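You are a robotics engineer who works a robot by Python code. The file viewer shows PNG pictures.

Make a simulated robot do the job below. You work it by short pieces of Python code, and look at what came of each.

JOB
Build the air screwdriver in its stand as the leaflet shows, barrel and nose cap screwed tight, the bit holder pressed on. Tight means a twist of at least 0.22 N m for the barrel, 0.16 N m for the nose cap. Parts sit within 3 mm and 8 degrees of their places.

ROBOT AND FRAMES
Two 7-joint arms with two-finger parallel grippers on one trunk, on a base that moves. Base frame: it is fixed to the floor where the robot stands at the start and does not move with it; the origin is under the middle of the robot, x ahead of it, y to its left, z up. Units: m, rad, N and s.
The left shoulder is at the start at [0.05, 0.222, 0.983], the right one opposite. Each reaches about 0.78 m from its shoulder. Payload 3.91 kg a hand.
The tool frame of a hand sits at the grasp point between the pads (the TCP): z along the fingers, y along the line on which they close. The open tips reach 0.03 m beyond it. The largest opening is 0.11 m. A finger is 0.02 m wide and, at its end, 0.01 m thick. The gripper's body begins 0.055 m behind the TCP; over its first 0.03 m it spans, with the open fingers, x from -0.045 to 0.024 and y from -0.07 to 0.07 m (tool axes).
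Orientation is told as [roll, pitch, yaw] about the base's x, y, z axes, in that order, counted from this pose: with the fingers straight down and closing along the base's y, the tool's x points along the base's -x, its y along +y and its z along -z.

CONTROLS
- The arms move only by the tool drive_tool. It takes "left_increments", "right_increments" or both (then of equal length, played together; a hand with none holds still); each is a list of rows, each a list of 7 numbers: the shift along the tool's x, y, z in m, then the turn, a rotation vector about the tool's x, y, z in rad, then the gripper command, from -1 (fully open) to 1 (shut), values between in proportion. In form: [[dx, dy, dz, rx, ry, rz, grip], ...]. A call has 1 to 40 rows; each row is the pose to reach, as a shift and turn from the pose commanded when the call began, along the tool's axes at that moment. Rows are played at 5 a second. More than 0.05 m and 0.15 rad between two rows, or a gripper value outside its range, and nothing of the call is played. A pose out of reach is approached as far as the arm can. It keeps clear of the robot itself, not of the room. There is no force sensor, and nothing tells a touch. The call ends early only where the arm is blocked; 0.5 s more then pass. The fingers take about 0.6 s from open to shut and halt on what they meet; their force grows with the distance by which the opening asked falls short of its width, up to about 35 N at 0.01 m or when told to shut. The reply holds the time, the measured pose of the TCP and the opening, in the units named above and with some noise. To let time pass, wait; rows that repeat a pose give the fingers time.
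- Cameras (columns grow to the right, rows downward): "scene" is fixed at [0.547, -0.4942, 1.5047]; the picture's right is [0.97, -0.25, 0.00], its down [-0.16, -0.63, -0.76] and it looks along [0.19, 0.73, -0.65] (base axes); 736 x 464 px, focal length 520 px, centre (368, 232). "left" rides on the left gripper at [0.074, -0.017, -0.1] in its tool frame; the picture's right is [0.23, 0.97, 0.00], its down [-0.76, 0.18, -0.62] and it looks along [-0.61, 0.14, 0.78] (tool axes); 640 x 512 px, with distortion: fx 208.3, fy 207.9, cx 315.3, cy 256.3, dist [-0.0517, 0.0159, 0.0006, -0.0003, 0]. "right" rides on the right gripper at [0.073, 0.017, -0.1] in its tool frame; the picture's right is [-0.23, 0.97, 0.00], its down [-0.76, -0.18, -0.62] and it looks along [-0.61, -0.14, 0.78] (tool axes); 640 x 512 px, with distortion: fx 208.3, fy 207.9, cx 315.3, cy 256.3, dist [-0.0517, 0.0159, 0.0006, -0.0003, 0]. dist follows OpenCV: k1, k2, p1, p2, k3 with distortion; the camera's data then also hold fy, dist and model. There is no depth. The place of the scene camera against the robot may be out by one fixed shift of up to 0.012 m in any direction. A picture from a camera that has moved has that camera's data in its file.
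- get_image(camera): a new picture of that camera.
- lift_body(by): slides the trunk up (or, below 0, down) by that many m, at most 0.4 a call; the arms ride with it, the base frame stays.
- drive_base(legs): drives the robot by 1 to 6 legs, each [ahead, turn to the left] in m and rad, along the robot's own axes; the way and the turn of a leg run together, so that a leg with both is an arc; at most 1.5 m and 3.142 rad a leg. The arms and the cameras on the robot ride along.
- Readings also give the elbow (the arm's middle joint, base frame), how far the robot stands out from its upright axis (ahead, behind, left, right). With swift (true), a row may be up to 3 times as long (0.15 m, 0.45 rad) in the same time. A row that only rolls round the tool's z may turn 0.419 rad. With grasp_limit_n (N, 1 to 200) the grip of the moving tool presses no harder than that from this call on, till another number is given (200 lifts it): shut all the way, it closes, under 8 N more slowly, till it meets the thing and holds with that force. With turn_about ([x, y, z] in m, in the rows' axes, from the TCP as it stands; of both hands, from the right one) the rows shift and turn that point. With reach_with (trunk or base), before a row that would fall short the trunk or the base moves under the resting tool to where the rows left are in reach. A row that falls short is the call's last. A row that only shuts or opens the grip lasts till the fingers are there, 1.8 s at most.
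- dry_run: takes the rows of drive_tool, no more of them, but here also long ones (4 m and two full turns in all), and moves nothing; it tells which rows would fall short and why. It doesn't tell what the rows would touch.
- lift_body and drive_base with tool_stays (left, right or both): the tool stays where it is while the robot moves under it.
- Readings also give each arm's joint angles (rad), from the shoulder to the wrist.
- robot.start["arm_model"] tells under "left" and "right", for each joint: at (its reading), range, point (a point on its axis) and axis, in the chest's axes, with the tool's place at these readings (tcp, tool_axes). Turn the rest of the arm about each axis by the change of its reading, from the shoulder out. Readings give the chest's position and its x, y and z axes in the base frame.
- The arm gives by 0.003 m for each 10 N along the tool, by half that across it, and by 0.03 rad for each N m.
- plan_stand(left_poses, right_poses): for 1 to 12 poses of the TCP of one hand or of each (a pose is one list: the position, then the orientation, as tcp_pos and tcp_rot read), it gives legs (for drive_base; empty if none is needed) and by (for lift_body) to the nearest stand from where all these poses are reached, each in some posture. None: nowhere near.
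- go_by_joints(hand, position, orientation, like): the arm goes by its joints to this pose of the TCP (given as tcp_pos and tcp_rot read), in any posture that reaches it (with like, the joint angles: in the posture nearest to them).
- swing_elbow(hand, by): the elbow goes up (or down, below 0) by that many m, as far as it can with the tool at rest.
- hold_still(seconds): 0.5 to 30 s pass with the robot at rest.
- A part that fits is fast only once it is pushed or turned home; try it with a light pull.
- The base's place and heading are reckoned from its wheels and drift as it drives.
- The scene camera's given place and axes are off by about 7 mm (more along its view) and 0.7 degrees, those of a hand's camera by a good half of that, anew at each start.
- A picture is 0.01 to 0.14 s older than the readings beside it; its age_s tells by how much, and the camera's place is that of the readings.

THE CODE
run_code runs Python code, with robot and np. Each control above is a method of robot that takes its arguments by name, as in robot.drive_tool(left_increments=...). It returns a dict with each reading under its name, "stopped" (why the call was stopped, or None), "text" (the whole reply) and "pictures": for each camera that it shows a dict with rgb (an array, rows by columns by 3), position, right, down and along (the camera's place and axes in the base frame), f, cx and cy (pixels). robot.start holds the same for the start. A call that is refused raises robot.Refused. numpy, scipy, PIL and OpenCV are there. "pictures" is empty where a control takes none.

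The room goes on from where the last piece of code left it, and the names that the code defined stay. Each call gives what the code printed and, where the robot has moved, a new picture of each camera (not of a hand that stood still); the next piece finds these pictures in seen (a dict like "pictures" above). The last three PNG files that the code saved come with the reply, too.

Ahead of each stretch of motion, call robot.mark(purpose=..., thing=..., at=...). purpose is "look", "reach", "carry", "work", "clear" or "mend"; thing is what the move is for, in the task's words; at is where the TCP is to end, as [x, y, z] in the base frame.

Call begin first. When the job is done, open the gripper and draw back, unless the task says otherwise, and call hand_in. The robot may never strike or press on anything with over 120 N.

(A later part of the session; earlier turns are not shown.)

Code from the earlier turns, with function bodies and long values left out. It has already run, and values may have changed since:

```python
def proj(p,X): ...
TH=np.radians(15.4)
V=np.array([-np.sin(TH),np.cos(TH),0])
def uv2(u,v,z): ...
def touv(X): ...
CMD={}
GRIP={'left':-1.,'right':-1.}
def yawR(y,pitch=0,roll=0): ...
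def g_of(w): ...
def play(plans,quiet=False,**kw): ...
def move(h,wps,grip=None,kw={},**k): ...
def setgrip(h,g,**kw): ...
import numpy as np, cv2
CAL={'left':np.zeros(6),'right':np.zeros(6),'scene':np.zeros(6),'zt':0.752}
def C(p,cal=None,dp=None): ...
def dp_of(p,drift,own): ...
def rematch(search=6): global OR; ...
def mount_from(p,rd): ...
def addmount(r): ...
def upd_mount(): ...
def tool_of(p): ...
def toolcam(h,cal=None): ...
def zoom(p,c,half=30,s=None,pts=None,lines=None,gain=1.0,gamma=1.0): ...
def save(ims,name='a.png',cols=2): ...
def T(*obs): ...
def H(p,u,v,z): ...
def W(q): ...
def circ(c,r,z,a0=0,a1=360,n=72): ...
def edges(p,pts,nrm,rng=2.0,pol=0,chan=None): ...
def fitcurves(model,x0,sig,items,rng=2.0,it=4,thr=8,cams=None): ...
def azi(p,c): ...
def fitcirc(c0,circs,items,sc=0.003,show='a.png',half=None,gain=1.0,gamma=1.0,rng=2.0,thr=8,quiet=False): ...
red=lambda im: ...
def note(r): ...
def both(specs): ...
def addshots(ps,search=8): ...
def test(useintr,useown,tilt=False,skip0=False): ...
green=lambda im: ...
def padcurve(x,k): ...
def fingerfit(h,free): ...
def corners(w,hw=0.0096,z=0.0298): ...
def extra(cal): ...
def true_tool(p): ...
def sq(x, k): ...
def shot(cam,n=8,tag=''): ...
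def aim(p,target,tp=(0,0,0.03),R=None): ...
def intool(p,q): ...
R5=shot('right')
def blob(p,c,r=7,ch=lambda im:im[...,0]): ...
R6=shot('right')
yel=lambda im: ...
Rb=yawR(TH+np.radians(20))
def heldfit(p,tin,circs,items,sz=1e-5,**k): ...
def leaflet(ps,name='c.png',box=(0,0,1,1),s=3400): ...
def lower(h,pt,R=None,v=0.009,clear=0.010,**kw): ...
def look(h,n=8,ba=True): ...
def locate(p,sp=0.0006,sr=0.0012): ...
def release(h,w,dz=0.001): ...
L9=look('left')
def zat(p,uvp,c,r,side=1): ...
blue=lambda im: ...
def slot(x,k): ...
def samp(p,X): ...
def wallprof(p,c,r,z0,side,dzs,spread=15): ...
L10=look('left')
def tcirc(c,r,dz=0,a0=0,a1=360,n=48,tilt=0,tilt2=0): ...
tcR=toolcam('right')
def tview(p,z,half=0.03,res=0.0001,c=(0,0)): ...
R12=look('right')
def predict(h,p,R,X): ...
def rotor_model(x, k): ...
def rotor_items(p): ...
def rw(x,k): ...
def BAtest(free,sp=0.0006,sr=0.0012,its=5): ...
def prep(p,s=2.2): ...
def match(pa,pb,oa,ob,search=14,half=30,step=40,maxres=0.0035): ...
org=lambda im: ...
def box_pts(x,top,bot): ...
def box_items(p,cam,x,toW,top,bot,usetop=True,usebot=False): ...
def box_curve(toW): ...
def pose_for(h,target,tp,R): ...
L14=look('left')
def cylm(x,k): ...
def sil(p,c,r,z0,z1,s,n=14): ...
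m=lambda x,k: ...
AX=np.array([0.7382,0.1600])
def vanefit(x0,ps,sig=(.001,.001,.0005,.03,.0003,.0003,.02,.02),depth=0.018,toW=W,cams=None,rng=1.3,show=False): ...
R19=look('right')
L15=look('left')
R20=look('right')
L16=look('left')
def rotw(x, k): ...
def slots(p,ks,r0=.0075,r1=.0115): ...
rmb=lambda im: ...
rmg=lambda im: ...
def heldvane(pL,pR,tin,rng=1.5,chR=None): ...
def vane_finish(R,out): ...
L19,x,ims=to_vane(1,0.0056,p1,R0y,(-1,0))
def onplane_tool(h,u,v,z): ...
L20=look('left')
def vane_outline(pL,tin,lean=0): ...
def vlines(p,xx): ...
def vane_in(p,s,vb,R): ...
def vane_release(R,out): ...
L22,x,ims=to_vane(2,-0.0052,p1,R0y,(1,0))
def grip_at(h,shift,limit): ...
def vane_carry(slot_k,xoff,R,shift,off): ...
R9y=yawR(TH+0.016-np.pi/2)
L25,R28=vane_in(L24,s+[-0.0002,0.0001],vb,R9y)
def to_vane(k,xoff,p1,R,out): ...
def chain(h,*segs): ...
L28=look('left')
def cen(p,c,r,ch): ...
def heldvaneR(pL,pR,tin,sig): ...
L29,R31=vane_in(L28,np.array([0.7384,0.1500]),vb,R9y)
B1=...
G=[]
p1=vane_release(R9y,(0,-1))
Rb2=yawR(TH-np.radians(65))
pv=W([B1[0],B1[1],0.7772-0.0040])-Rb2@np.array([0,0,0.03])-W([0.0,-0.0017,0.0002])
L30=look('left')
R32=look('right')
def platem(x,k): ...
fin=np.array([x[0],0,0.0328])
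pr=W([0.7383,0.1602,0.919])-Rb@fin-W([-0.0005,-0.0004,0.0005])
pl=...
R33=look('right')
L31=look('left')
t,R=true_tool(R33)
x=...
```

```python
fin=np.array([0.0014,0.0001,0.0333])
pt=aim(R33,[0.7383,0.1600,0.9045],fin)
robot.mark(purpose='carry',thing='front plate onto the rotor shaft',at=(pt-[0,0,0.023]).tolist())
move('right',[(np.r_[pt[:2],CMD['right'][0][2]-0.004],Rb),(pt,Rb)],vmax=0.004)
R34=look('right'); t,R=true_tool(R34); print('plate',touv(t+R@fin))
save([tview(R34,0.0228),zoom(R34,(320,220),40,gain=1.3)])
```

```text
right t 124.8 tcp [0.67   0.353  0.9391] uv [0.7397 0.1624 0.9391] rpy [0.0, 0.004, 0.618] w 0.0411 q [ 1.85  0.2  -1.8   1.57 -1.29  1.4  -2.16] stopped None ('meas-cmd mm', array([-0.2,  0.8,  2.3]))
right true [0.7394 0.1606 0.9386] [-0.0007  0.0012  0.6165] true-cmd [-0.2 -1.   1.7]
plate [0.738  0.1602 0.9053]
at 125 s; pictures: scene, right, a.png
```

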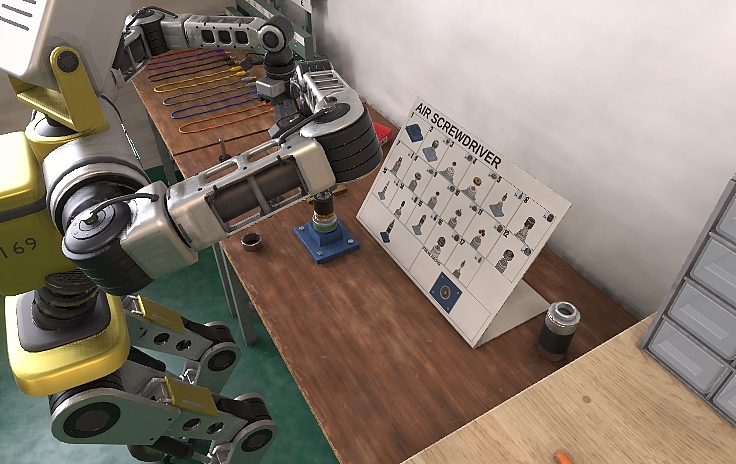

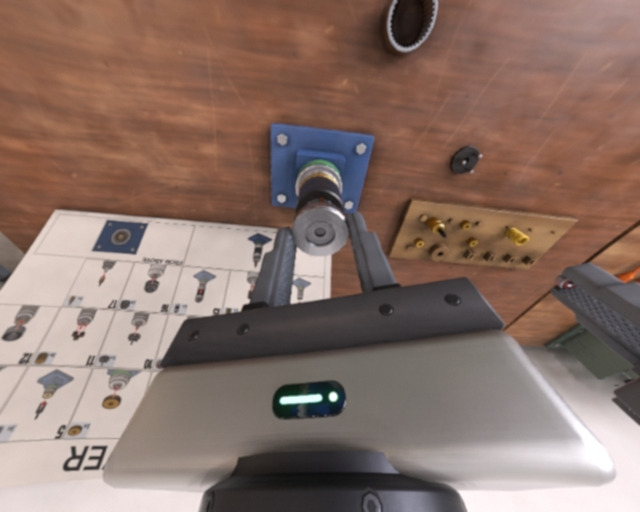

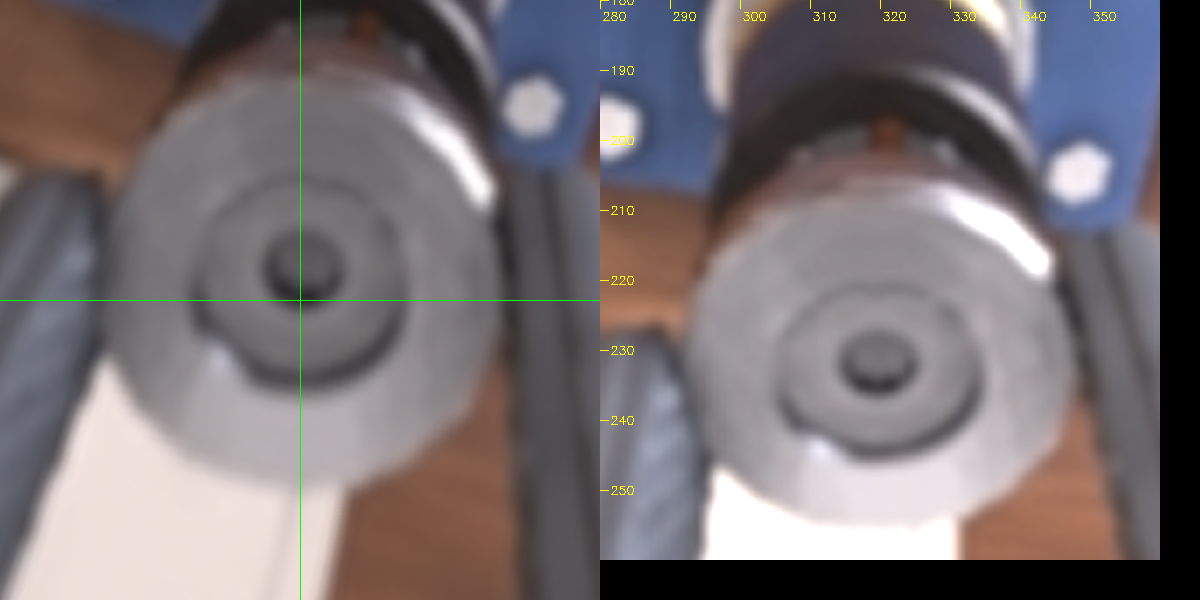

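```python
pt=aim(R34,[0.7381,0.1601,0.8805],fin)
move('right',[(pt,Rb)],vmax=0.007)
R35=look('right'); t,R=true_tool(R35); print('plate',touv(t+R@fin))
ob=[(R5,467,229.5),(R6,0,0)]
c0=[0.7035,0.3445]
ims=[zoom(p,proj(C(p),W([*c0,.77]))[0],30,s=8,gain=1.6) for p in (L9,L10,L16,L30,R12,R6)]
save(ims,'b.png',cols=3)
save([tview(R35,0.0228),zoom(R35,(320,220),40,gain=1.3)])
```

```text
right t 126.2 tcp [0.6702 0.3518 0.9157] uv [0.7396 0.1612 0.9157] rpy [0.0, 0.002, 0.618] w 0.0411 q [ 1.81  0.19 -1.83  1.57 -1.33  1.36 -2.15] stopped None ('meas-cmd mm', array([-0.1, -0.3,  3.6]))
right true [0.7394 0.1606 0.9148] [-0.0006  0.001   0.6167] true-cmd [-0.3 -0.9  2.7]
plate [0.738  0.1602 0.8815]
at 126 s; pictures: scene, right, b.png, a.png
```

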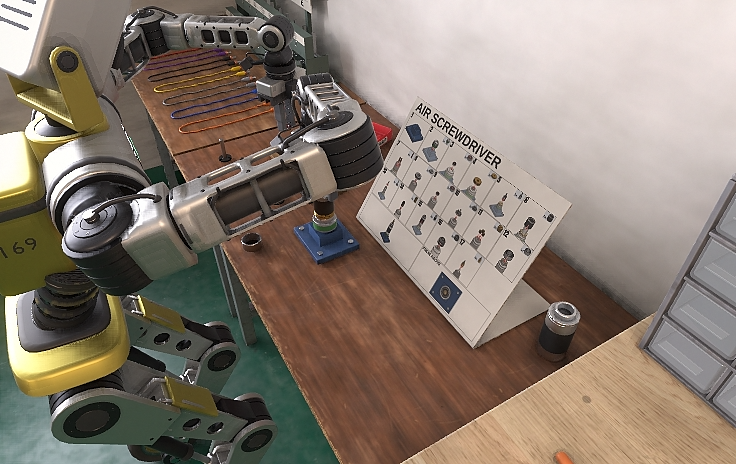

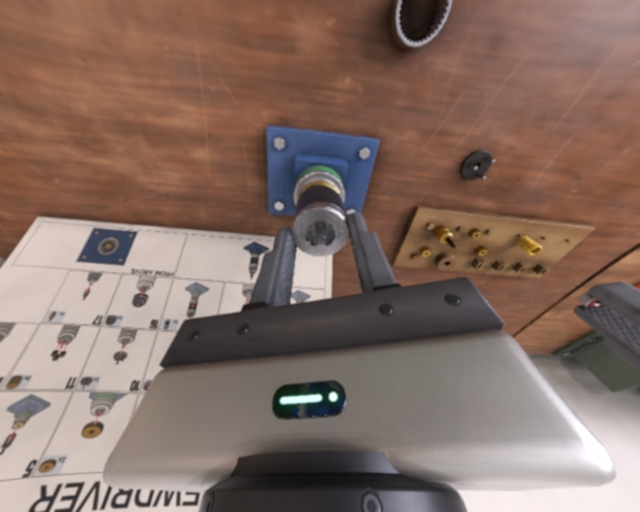

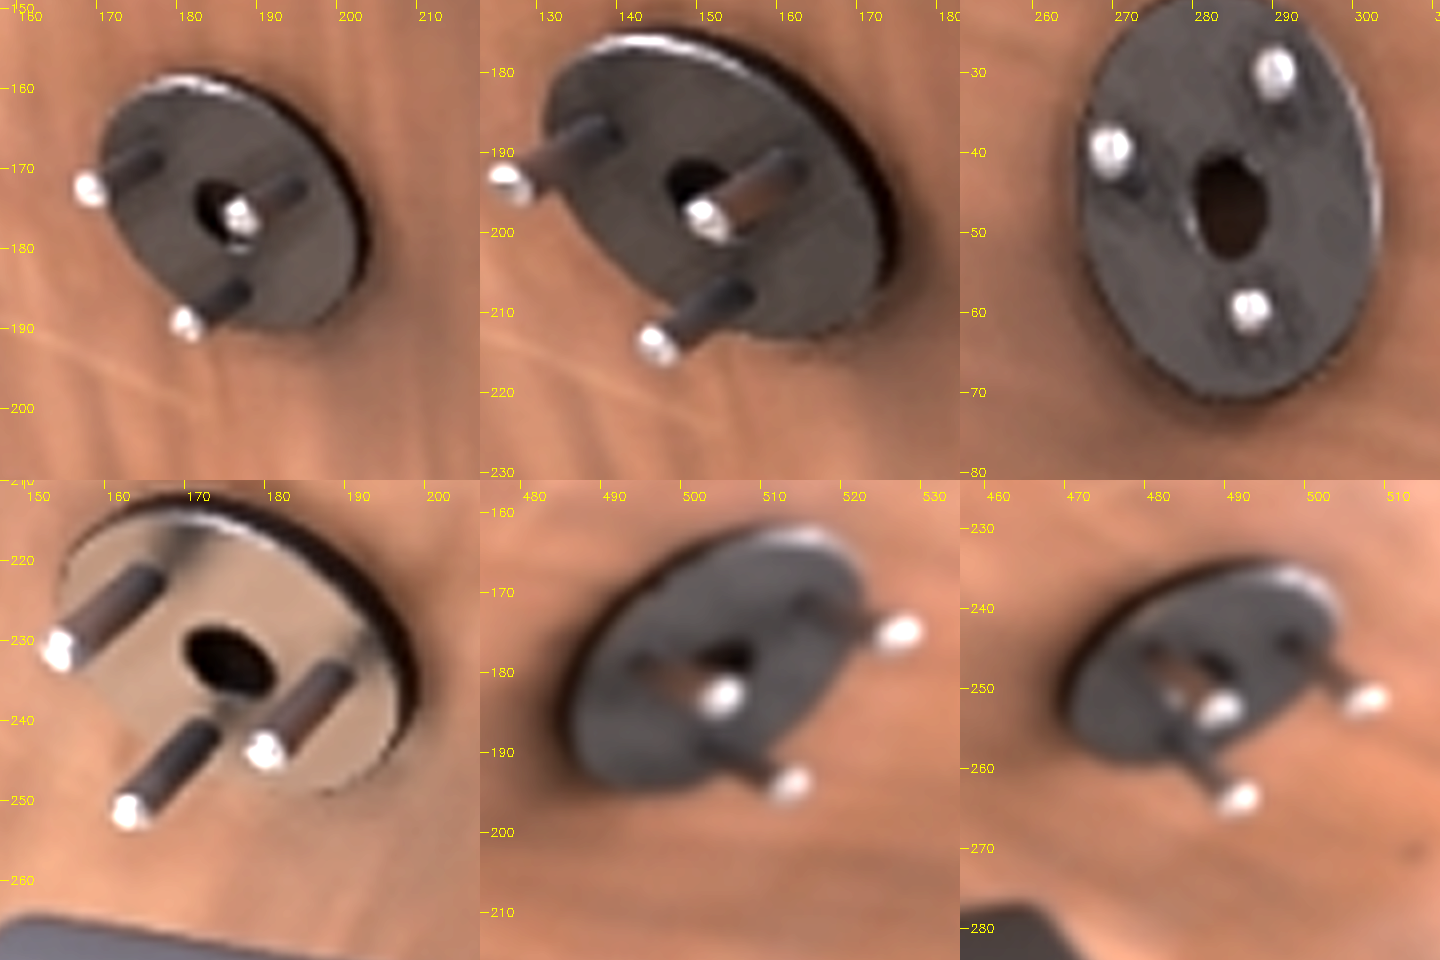

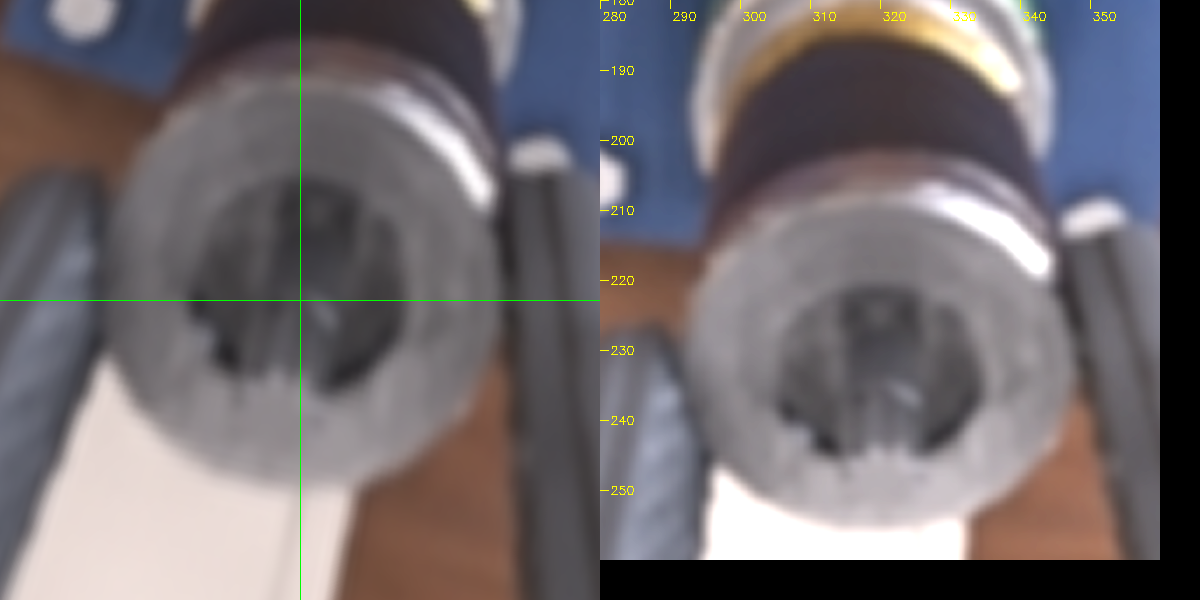

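```python
b2in=heldfit(L31,[-0.0005,0,0.0255],[(0.00823,0),(0.00587,0)],[(L31,0,'all',-1,red),(L31,1,'all',1,red)],show=None,thr=4); print(b2in*1000)
p0=CMD['right'][0]; RWAIT=uv2(0.705,-0.08,0.975)
robot.mark(purpose='clear',thing='front plate',at=RWAIT.tolist())
play({'right':[(p0+[0,0,0.001],Rb,g_of(0.058)),(p0+[0,0,0.002],Rb,g_of(0.058))]},quiet=True)
move('right',[(p0+[0,0,0.042],Rb),(uv2(0.725,0.07,0.975),Rb),(RWAIT,Rb)],grip=g_of(0.075),gfrac=(0.4,1))
R36=look('right')
pt=W([0.7383,0.1602,0.927])-Rb2@b2in-W([0.0003,-0.0011,-0.0003])
robot.mark(purpose='carry',thing='second bearing above the shaft',at=pt.tolist())
move('left',[(uv2(0.75,0.28,0.965),Rb2),(pt+[0,0,0.01]+V*0.012,Rb2),(pt,Rb2)],vmax=0.034)
L32=look('left'); R37=look('right'); t,R=true_tool(L32); print('bearing',touv(t+R@b2in))
FPS=fitcirc(AX,[(0.0205,0.8912,3e-4,.001),(0.0112,0.8915,3e-4,.001)],[(R36,0,(120,230),0),(R36,1,(-90,60),0),(L32,1,(-80,80),0),(L32,0,(55,85),0),(L32,0,(-85,-55),0)],thr=4,show='b.png')
save([zoom(L32,(315,212),30,gain=1.3),zoom(R37,proj(C(R37),W([*AX,.905]))[0],30,gain=1.2)])
```

```text
centre [0.7698 0.4174] sd [0.04 0.04] | dia,z [(np.float64(16.46), np.float64(0.9049), np.float64(0.01)), (np.float64(11.78), np.float64(0.9049), np.float64(0.01))] [(0.06, 48), (0.06, 48)]
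[-0.3962 -0.0629 25.4999]
right t 130.0 tcp [0.701  0.1098 0.9748] uv [ 0.705  -0.0803  0.9748] rpy [0.001, -0.003, 0.62] w 0.0751 q [ 2.01  1.   -1.85  2.02 -1.32  1.56 -2.49] stopped None ('meas-cmd mm', array([ 0.1, -0.3, -0.2]))
right true [ 0.7051 -0.0809  0.9753] [-0.0015 -0.0025  0.6187] true-cmd [ 0.1 -0.9  0.3]
left t 132.5 tcp [0.669  0.3501 0.9533] uv [0.738  0.1599 0.9533] rpy [0.0, -0.004, -0.867] w 0.019 q [ 1.67  0.28 -1.53  1.62  1.67 -1.63  0.2 ] stopped None ('meas-cmd mm', array([ 0.5, -1.7,  0.5]))
left true [0.7385 0.1597 0.9529] [-0.0006 -0.0012 -0.8658] true-cmd [ 0.6 -2.   0.1]
right true [ 0.7051 -0.0807  0.9753] [-0.0015 -0.0025  0.6186] true-cmd [ 0.1 -0.7  0.3]
bearing [0.7386 0.1593 0.9274]
centre [0.7387 0.16  ] sd [0.08 0.1 ] | dia,z [(np.float64(42.46), np.float64(0.8911), np.float64(0.12)), (np.float64(22.32), np.float64(0.892), np.float64(0.2))] [(0.05, 39), (0.18, 46), (0.11, 48), (0.3, 48), (0.17, 48)]
at 132 s; pictures: scene, right, left, b.png, a.png
```

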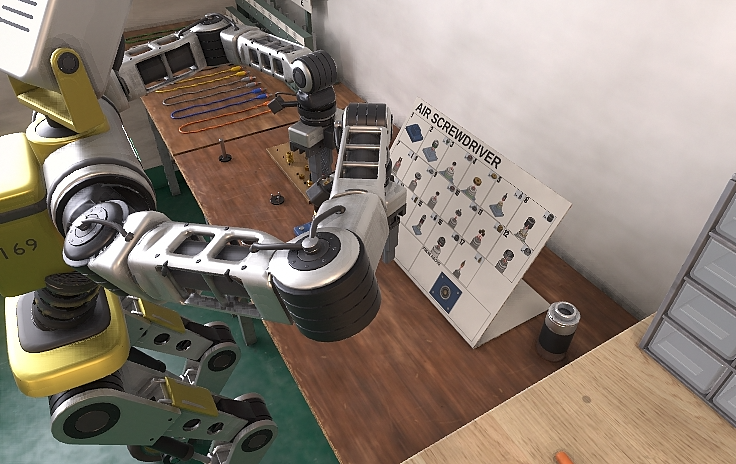

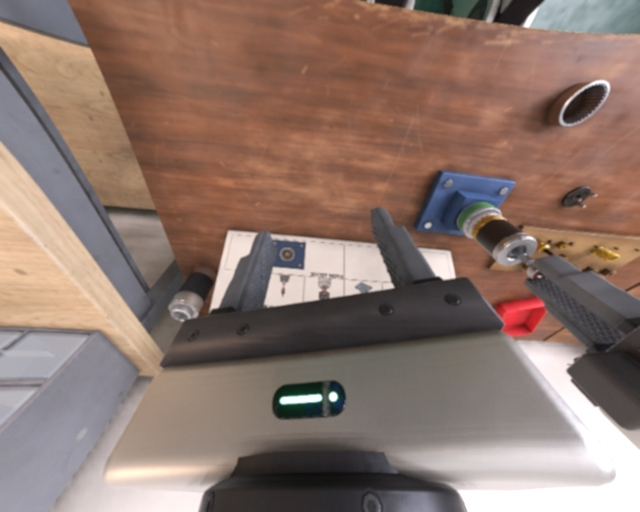

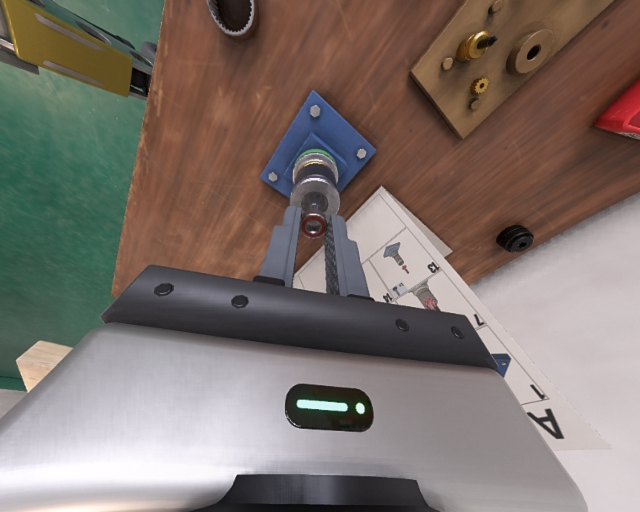

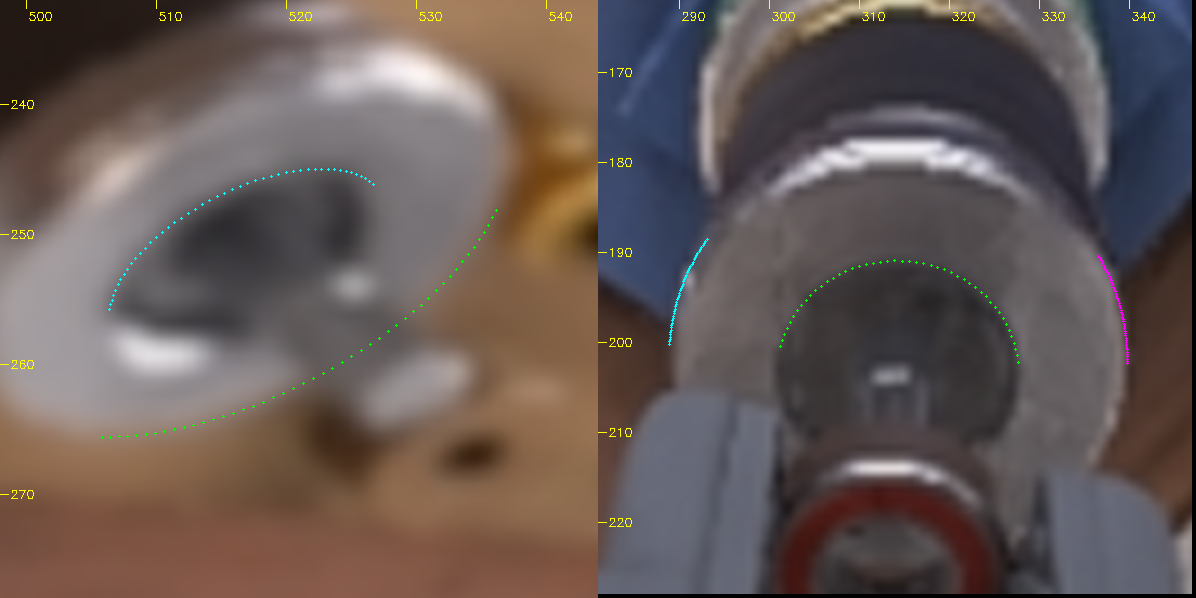

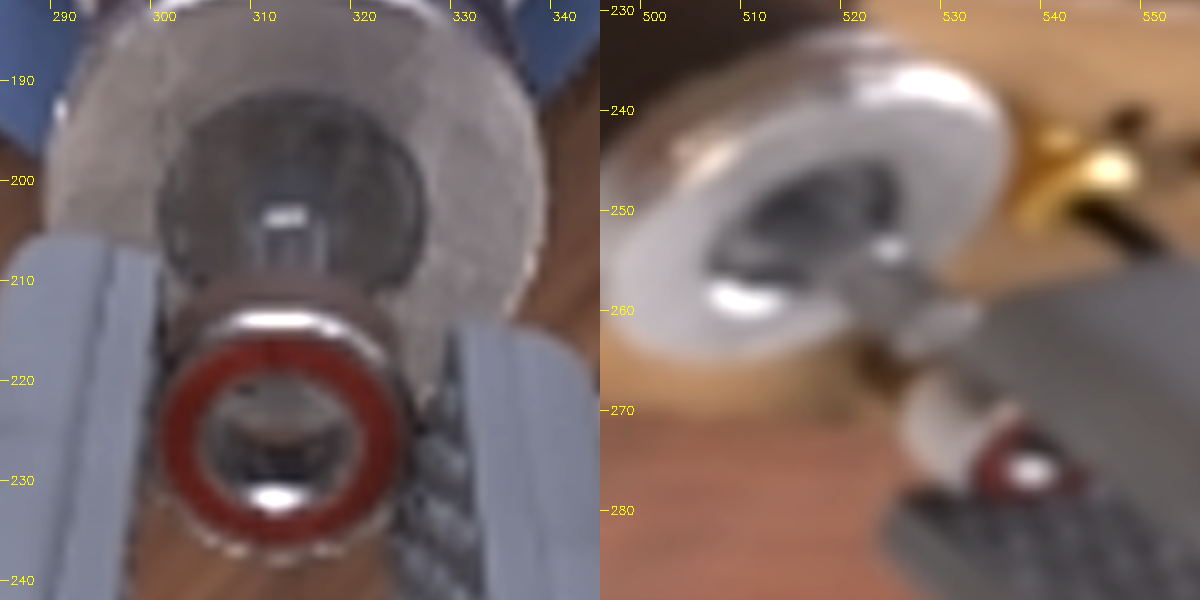

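```python
pt=aim(L32,[0.7383,0.1603,0.8960],b2in)
robot.mark(purpose='carry',thing='second bearing into the front plate',at=pt.tolist())
move('left',[(np.r_[pt[:2],CMD['left'][0][2]-0.005],Rb2),(pt,Rb2)],vmax=0.005)
L33=look('left'); t,R=true_tool(L33); print('bearing',touv(t+R@b2in))
tips={}
for k,ob in enumerate(([(L9,169,172.7),(L10,126.5,194.3),(L16,290.3,30),(L30,154.3,231.3),(R12,527.5,175)],[(L9,188,176.3),(L10,151.3,198.5),(L16,287.2,59.7),(L30,180,244),(R12,513.5,194)],[(L9,181,189.7),(L10,145,214),(L16,269.8,39.5),(L30,163,251.7),(R12,505,183)])):
    print(k,T(*ob))
CA=fitcirc([.7035,.3445],[(0.0172,0.7645,.002,.002),(0.0043,0.765,.001,.002)],[(p,0,(110,250),0) for p in (L9,L10,L16,R12,R6)]+[(p,1,(-90,90),1) for p in (L16,L30,L10)],rng=3,thr=5,show='b.png')
save([zoom(L33,(315,215),30,gain=1.3)])
leaflet([R12,R19,R35,R34],box=(0.5,0.3,1,0.56),s=7000)
```

```text
left t 134.4 tcp [0.6685 0.3519 0.9226] uv [0.7379 0.1617 0.9226] rpy [0.0, -0.006, -0.867] w 0.0189 q [ 1.62  0.29 -1.56  1.64  1.61 -1.58  0.21] stopped None ('meas-cmd mm', array([ 0.6, -0.8,  1.2]))
left true [0.7376 0.1616 0.9224] [ 0.0006 -0.0043 -0.8659] true-cmd [ 0.  -1.1  1. ]
bearing [0.7378 0.1611 0.8969]
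0 (array([0.6898, 0.3512, 0.7782]), [0.0001, 0.0002, 0.0004, 0.0001, 0.0003])
1 (array([0.7084, 0.3515, 0.778 ]), [0.0, 0.0, 0.0003, 0.0003, 0.0003])
2 (array([0.6995, 0.3353, 0.7781]), [0.0004, 0.0003, 0.0003, 0.0005, 0.0003])
centre [0.6994 0.3458] sd [0.05 0.05] | dia,z [(np.float64(33.4), np.float64(0.764), np.float64(0.11)), (np.float64(9.3), np.float64(0.7646), np.float64(0.18))] [(0.12, 48), (0.08, 41), (0.16, 44), (0.09, 39), (0.11, 46), (0.3, 48), (0.07, 48), (0.12, 32)]
at 134 s; pictures: scene, left, b.png, a.png
```

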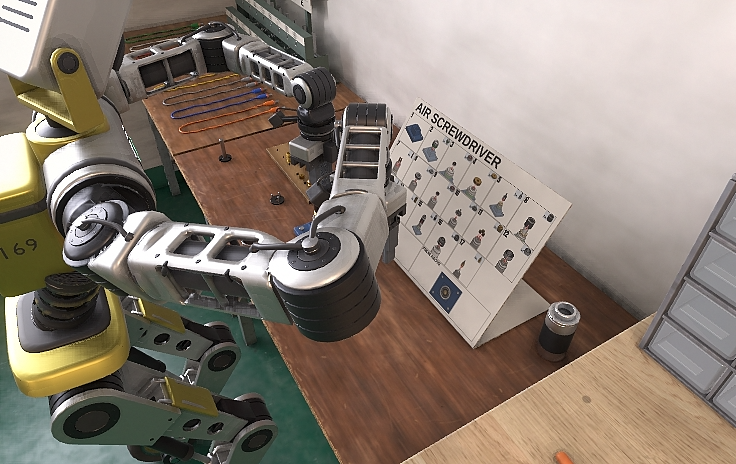

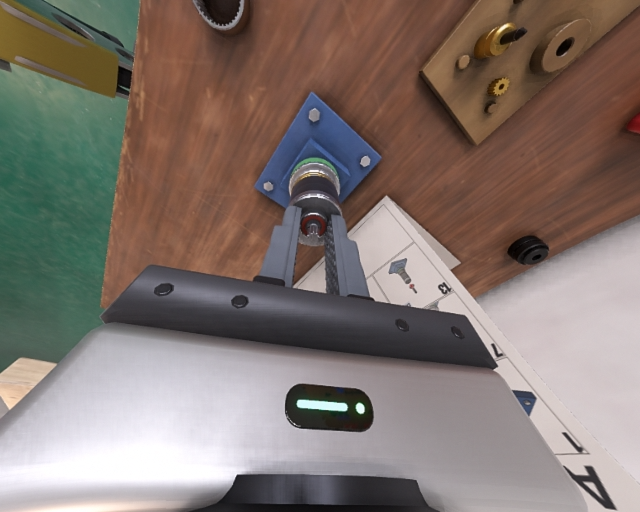

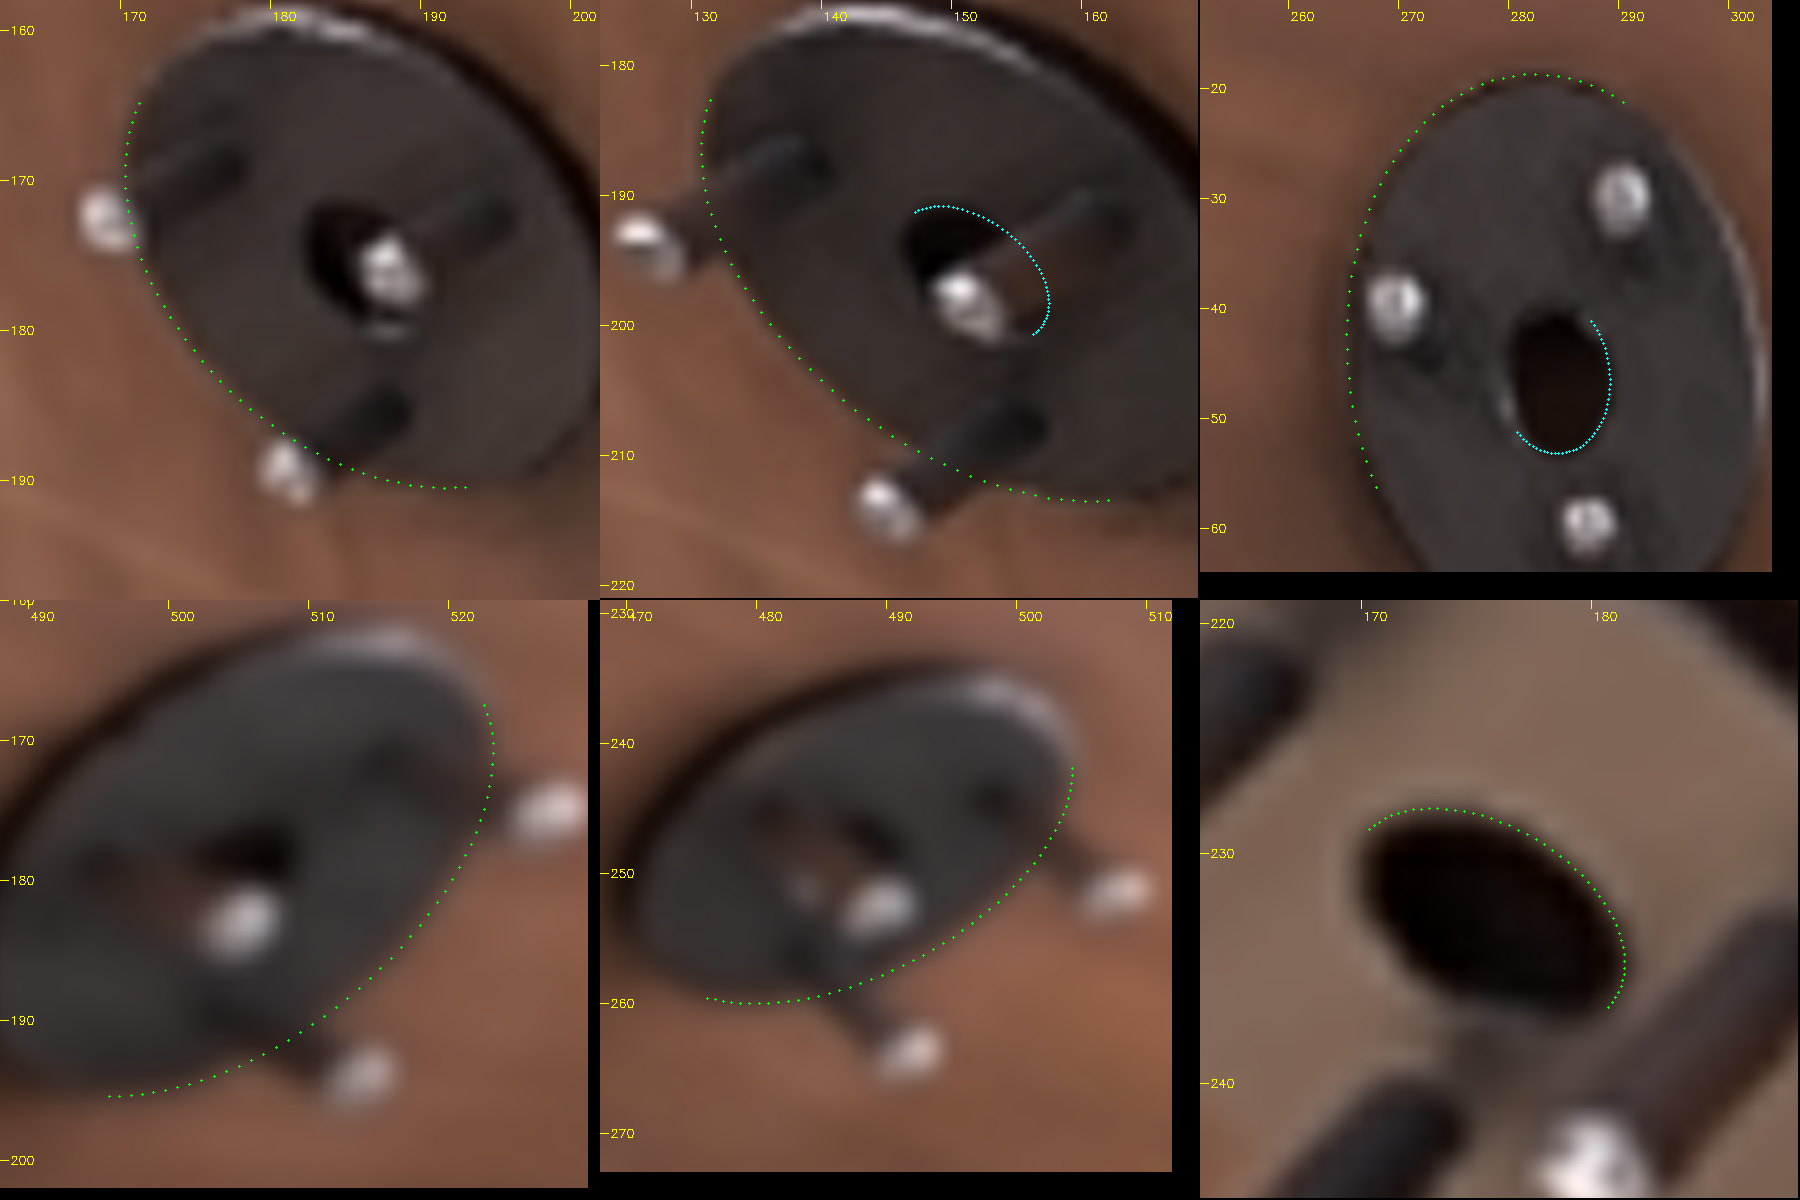

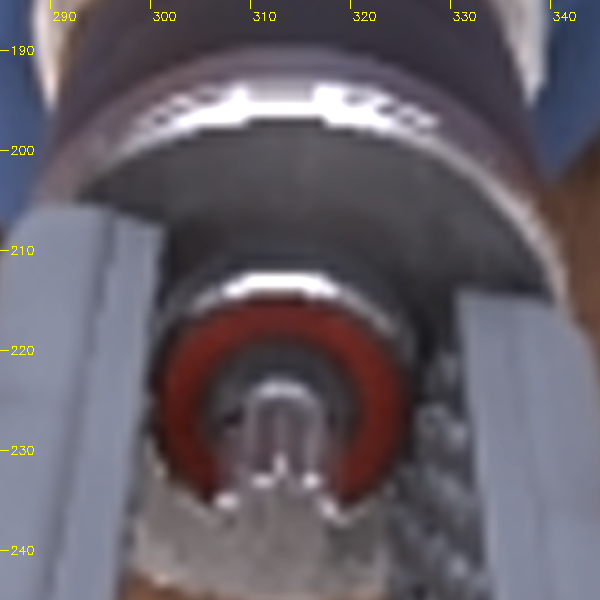

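```python
leaflet([R12,R19],name='a.png',box=(0.5,0.32,0.85,0.55),s=9000)
leaflet([L29,L25],name='b.png',box=(0.0,0.08,0.35,0.55),s=5500)
```

```text
at 134 s; pictures: a.png, b.png
```

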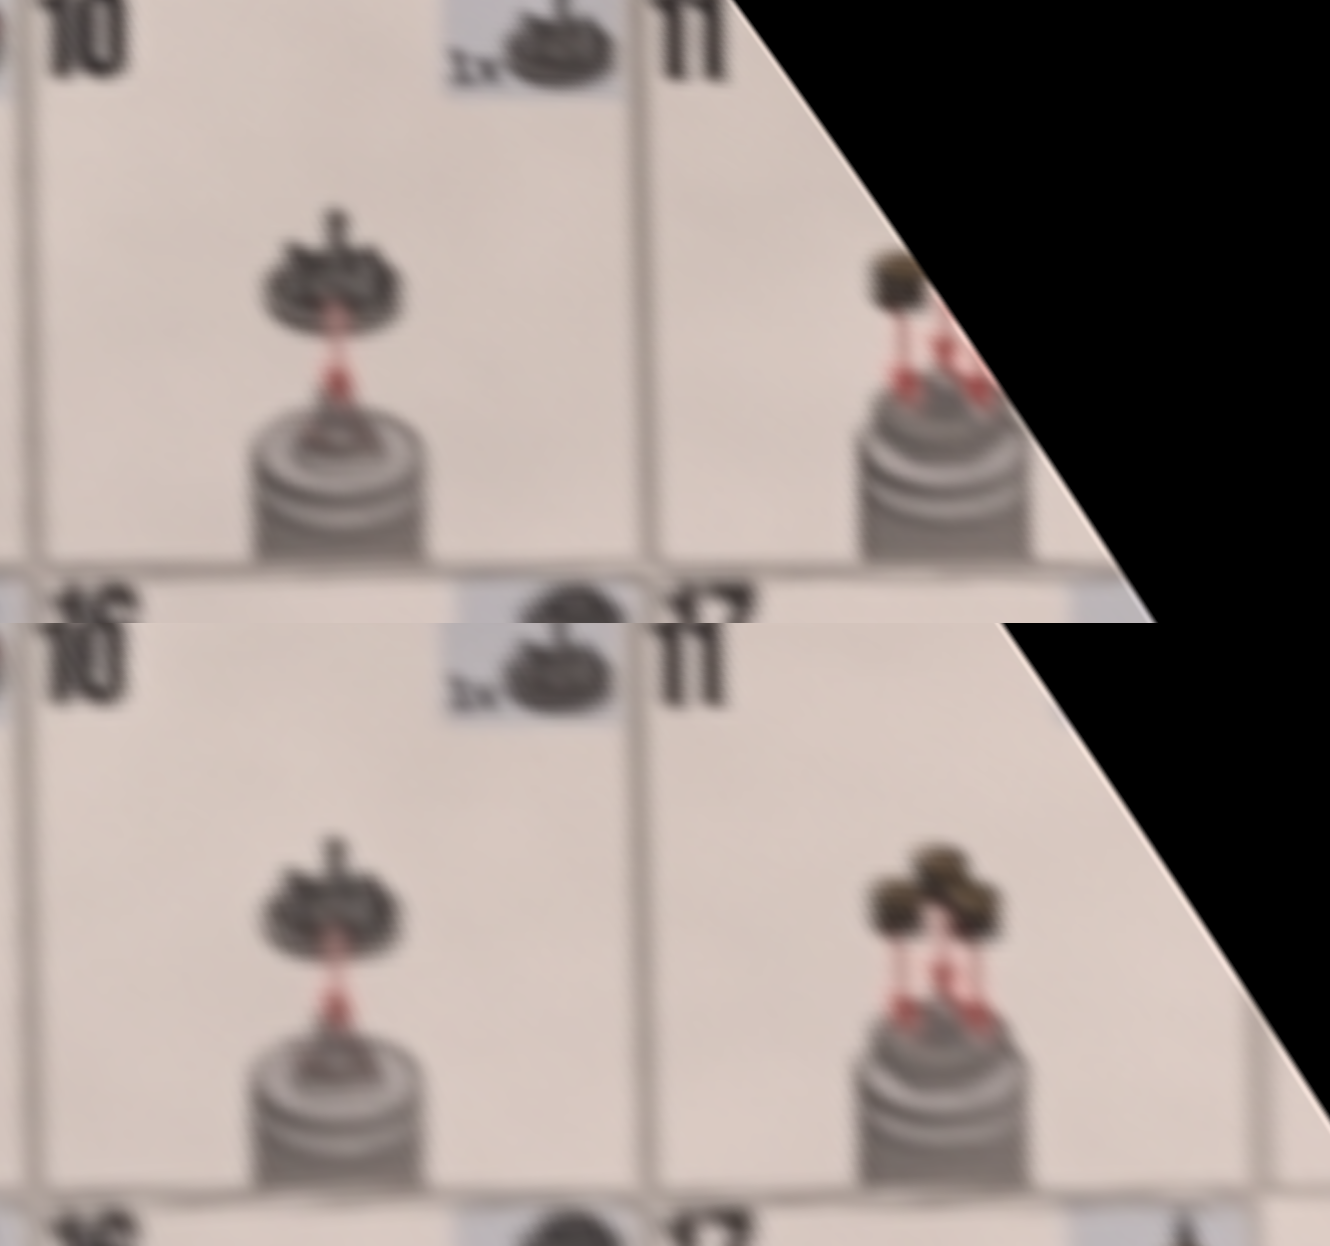

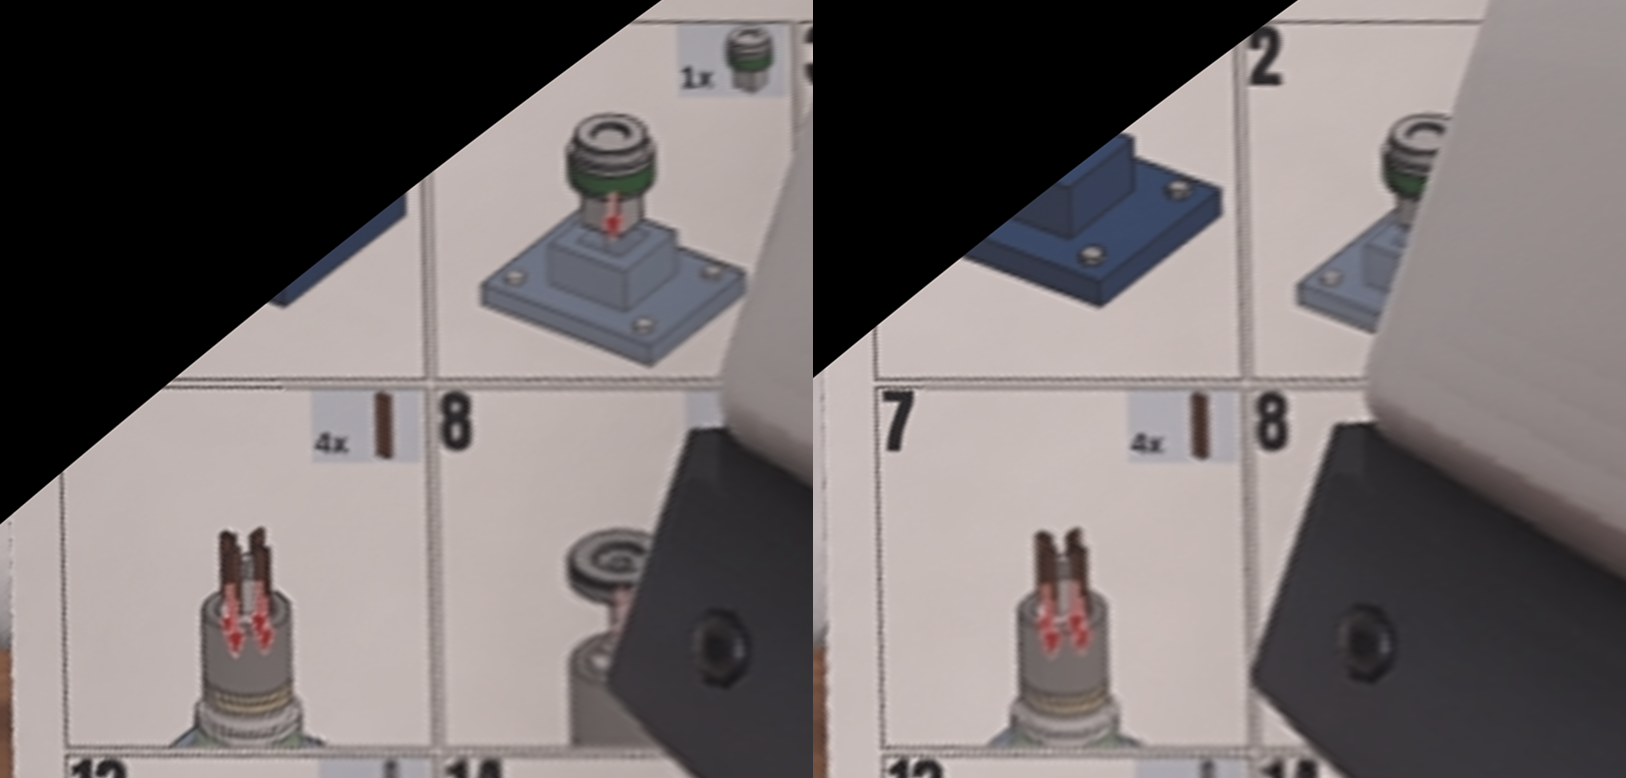

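```python
p0=CMD['left'][0]
robot.mark(purpose='clear',thing='second bearing',at=(p0+[0,0,0.04]).tolist())
pc=p0+W([0.0003,-0.0006,0.0006])
play({'left':[(pc,Rb2,GRIP['left']),(pc,Rb2,g_of(0.028)),(pc+[0,0,0.001],Rb2,g_of(0.028))]},quiet=True)
pv=W([0.6993,0.3459,CAL['zt']+0.0016])-Rb2@np.array([0,0,0.03])-W([0.0,-0.0015,0.0])
robot.mark(purpose='reach',thing='planet carrier',at=pv.tolist())
play({'left':chain('left',dict(wps=[(p0+[0,0,0.03],Rb2)],vmax=0.016,ease=False),dict(wps=[(uv2(0.725,0.25,0.945),Rb2),(pv+[0,0,0.065]-V*0.008,Rb2),(pv+[0,0,0.024],Rb2)],grip=g_of(0.046),gfrac=(0.1,0.5),vmax=0.04),dict(wps=[(pv,Rb2)],vmax=0.011))})
L34=look('left'); R38=look('right')
x=fitcirc(CA,[(0.0167,0.764,1e-4,1e-4),(0.00465,0.7646,1e-4,1e-4)],[(L34,0,(110,250),0),(L34,1,(-90,90),1)],thr=4,show=None); print(intool(L34,[x[0],x[1],.7646])*1000)
x=fitcirc(AX,[(0.0085,0.896,2e-4,.003)],[(R38,0,(-120,120),-1,red)],sc=0.0004,show=None,thr=3)
save([zoom(L34,(315,222),35,gain=1.5),zoom(R38,proj(C(R38),W([*AX,.897]))[0],25,gain=1.2,lines=[proj(C(R38),circ(AX,0.0097,0.896))])])
```

```text
left t 138.8 tcp [0.5826 0.5208 0.7915] uv [0.7    0.3474 0.7915] rpy [-0.005, 0.003, -0.867] w 0.0464 q [ 1.37  0.88 -1.72  1.97  1.34 -1.35 -0.03] stopped None ('meas-cmd mm', array([0.7, 0.2, 0.4]))
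left true [0.6994 0.3463 0.7914] [-0.0049  0.0026 -0.8674] true-cmd [ 0.1 -1.1  0.4]
right true [ 0.7051 -0.0807  0.9753] [-0.0014 -0.0023  0.6184] true-cmd [ 0.1 -0.7  0.3]
centre [0.6993 0.3454] sd [0.11 0.13] | dia,z [(np.float64(33.34), np.float64(0.764), np.float64(0.1)), (np.float64(9.54), np.float64(0.7646), np.float64(0.1))] [(0.52, 41), (0.27, 46)]
[-0.8561 -0.3562 26.8461]
centre [0.7374 0.1602] sd [0.25 0.46] | dia,z [(np.float64(16.88), np.float64(0.8965), np.float64(0.37))] [(0.24, 48)]
at 139 s; pictures: scene, left, a.png
```

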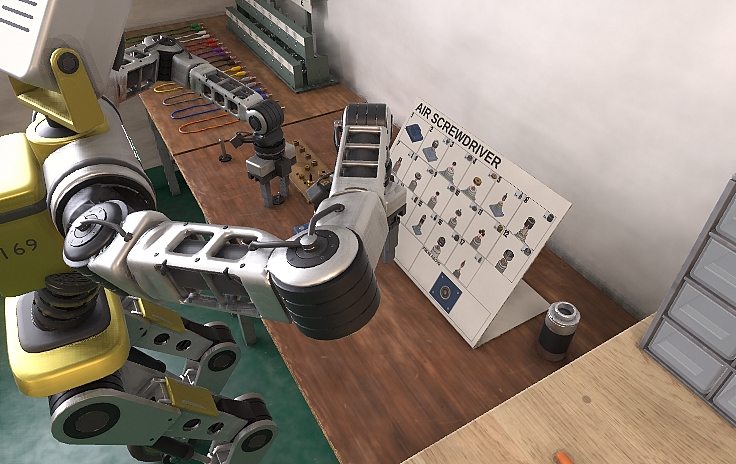

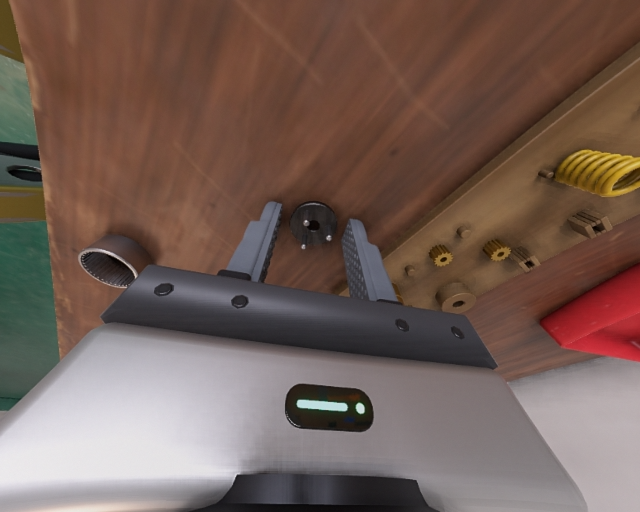

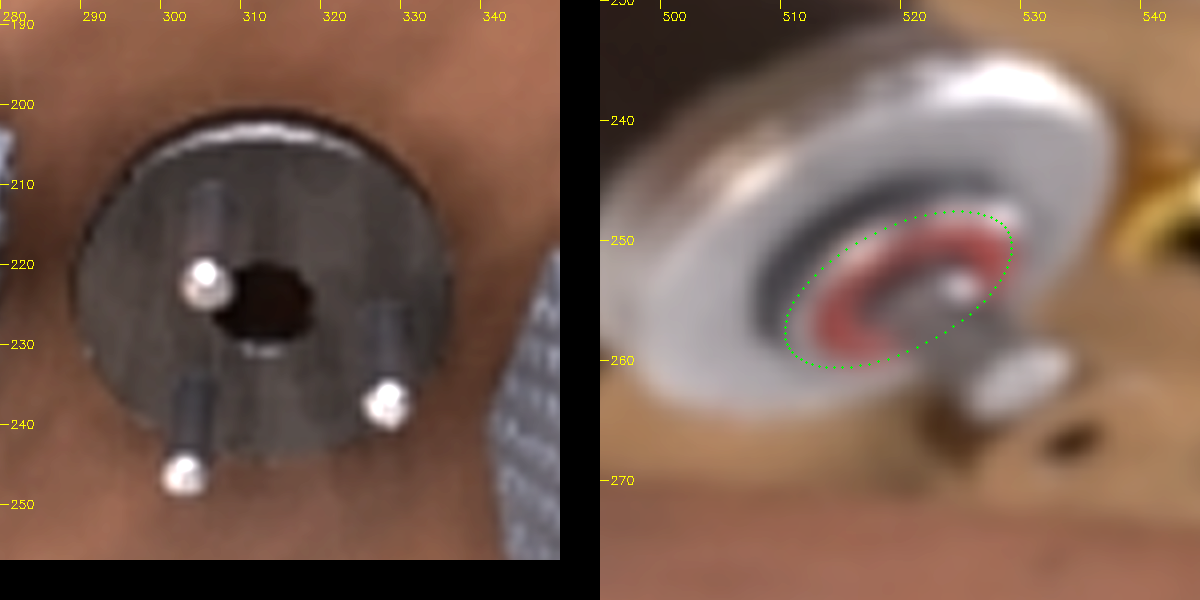

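```python
robot.mark(purpose='reach',thing='planet carrier',at=CMD['left'][0].tolist())
grip_at('left',[-0.0003,-0.0002,0.0006],10); L35=look('left')
cin=intool(L35,[0.6993,0.3457,0.7646]); print(cin*1000)
pt=W([0.7380,0.1603,0.9255])-Rb2@cin-W([0.0002,-0.0014,0.0]); p0=CMD['left'][0]
robot.mark(purpose='carry',thing='planet carrier above the shaft',at=pt.tolist())
move('left',[(p0+[0,0,0.04],Rb2),(uv2(0.715,0.27,0.945),Rb2),(pt+[0,0,0.012]+V*0.012,Rb2),(pt,Rb2)],vmax=0.034)
L36=look('left'); R39=look('right')
save([tview(L34,0.0134,0.022,0.00007),tview(L36,0.0128,0.022,0.00007),zoom(L36,(315,212),35,gain=1.4),zoom(R39,proj(C(R39),W([*AX,.91]))[0],30,gain=1.2)])
```

```text
left t 140.1 tcp [0.5822 0.5204 0.7904] uv [0.6995 0.3471 0.7904] rpy [-0.003, 0.003, -0.867] w 0.0333 q [ 1.37  0.88 -1.72  1.97  1.33 -1.35 -0.02] stopped None ('meas-cmd mm', array([ 0.2,  0.1, -0.1]))
left true [0.6988 0.3452 0.7907] [-0.0041  0.002  -0.8677] true-cmd [-0.4 -1.8  0.2]
[ 0.1757  0.7269 26.0623]
left t 142.8 tcp [0.6679 0.3513 0.9515] uv [0.7372 0.1613 0.9515] rpy [0.001, 0.0, -0.868] w 0.0328 q [ 1.67  0.28 -1.53  1.62  1.67 -1.63  0.2 ] stopped None ('meas-cmd mm', array([-0. ,  0.1, -0.1]))
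left true [0.7377 0.1606 0.9519] [-0.      0.0004 -0.8664] true-cmd [ 0.4 -0.7  0.3]
right true [ 0.7051 -0.0807  0.9753] [-0.0016 -0.0025  0.6185] true-cmd [ 0.1 -0.7  0.3]
at 143 s; pictures: scene, left, a.png
```

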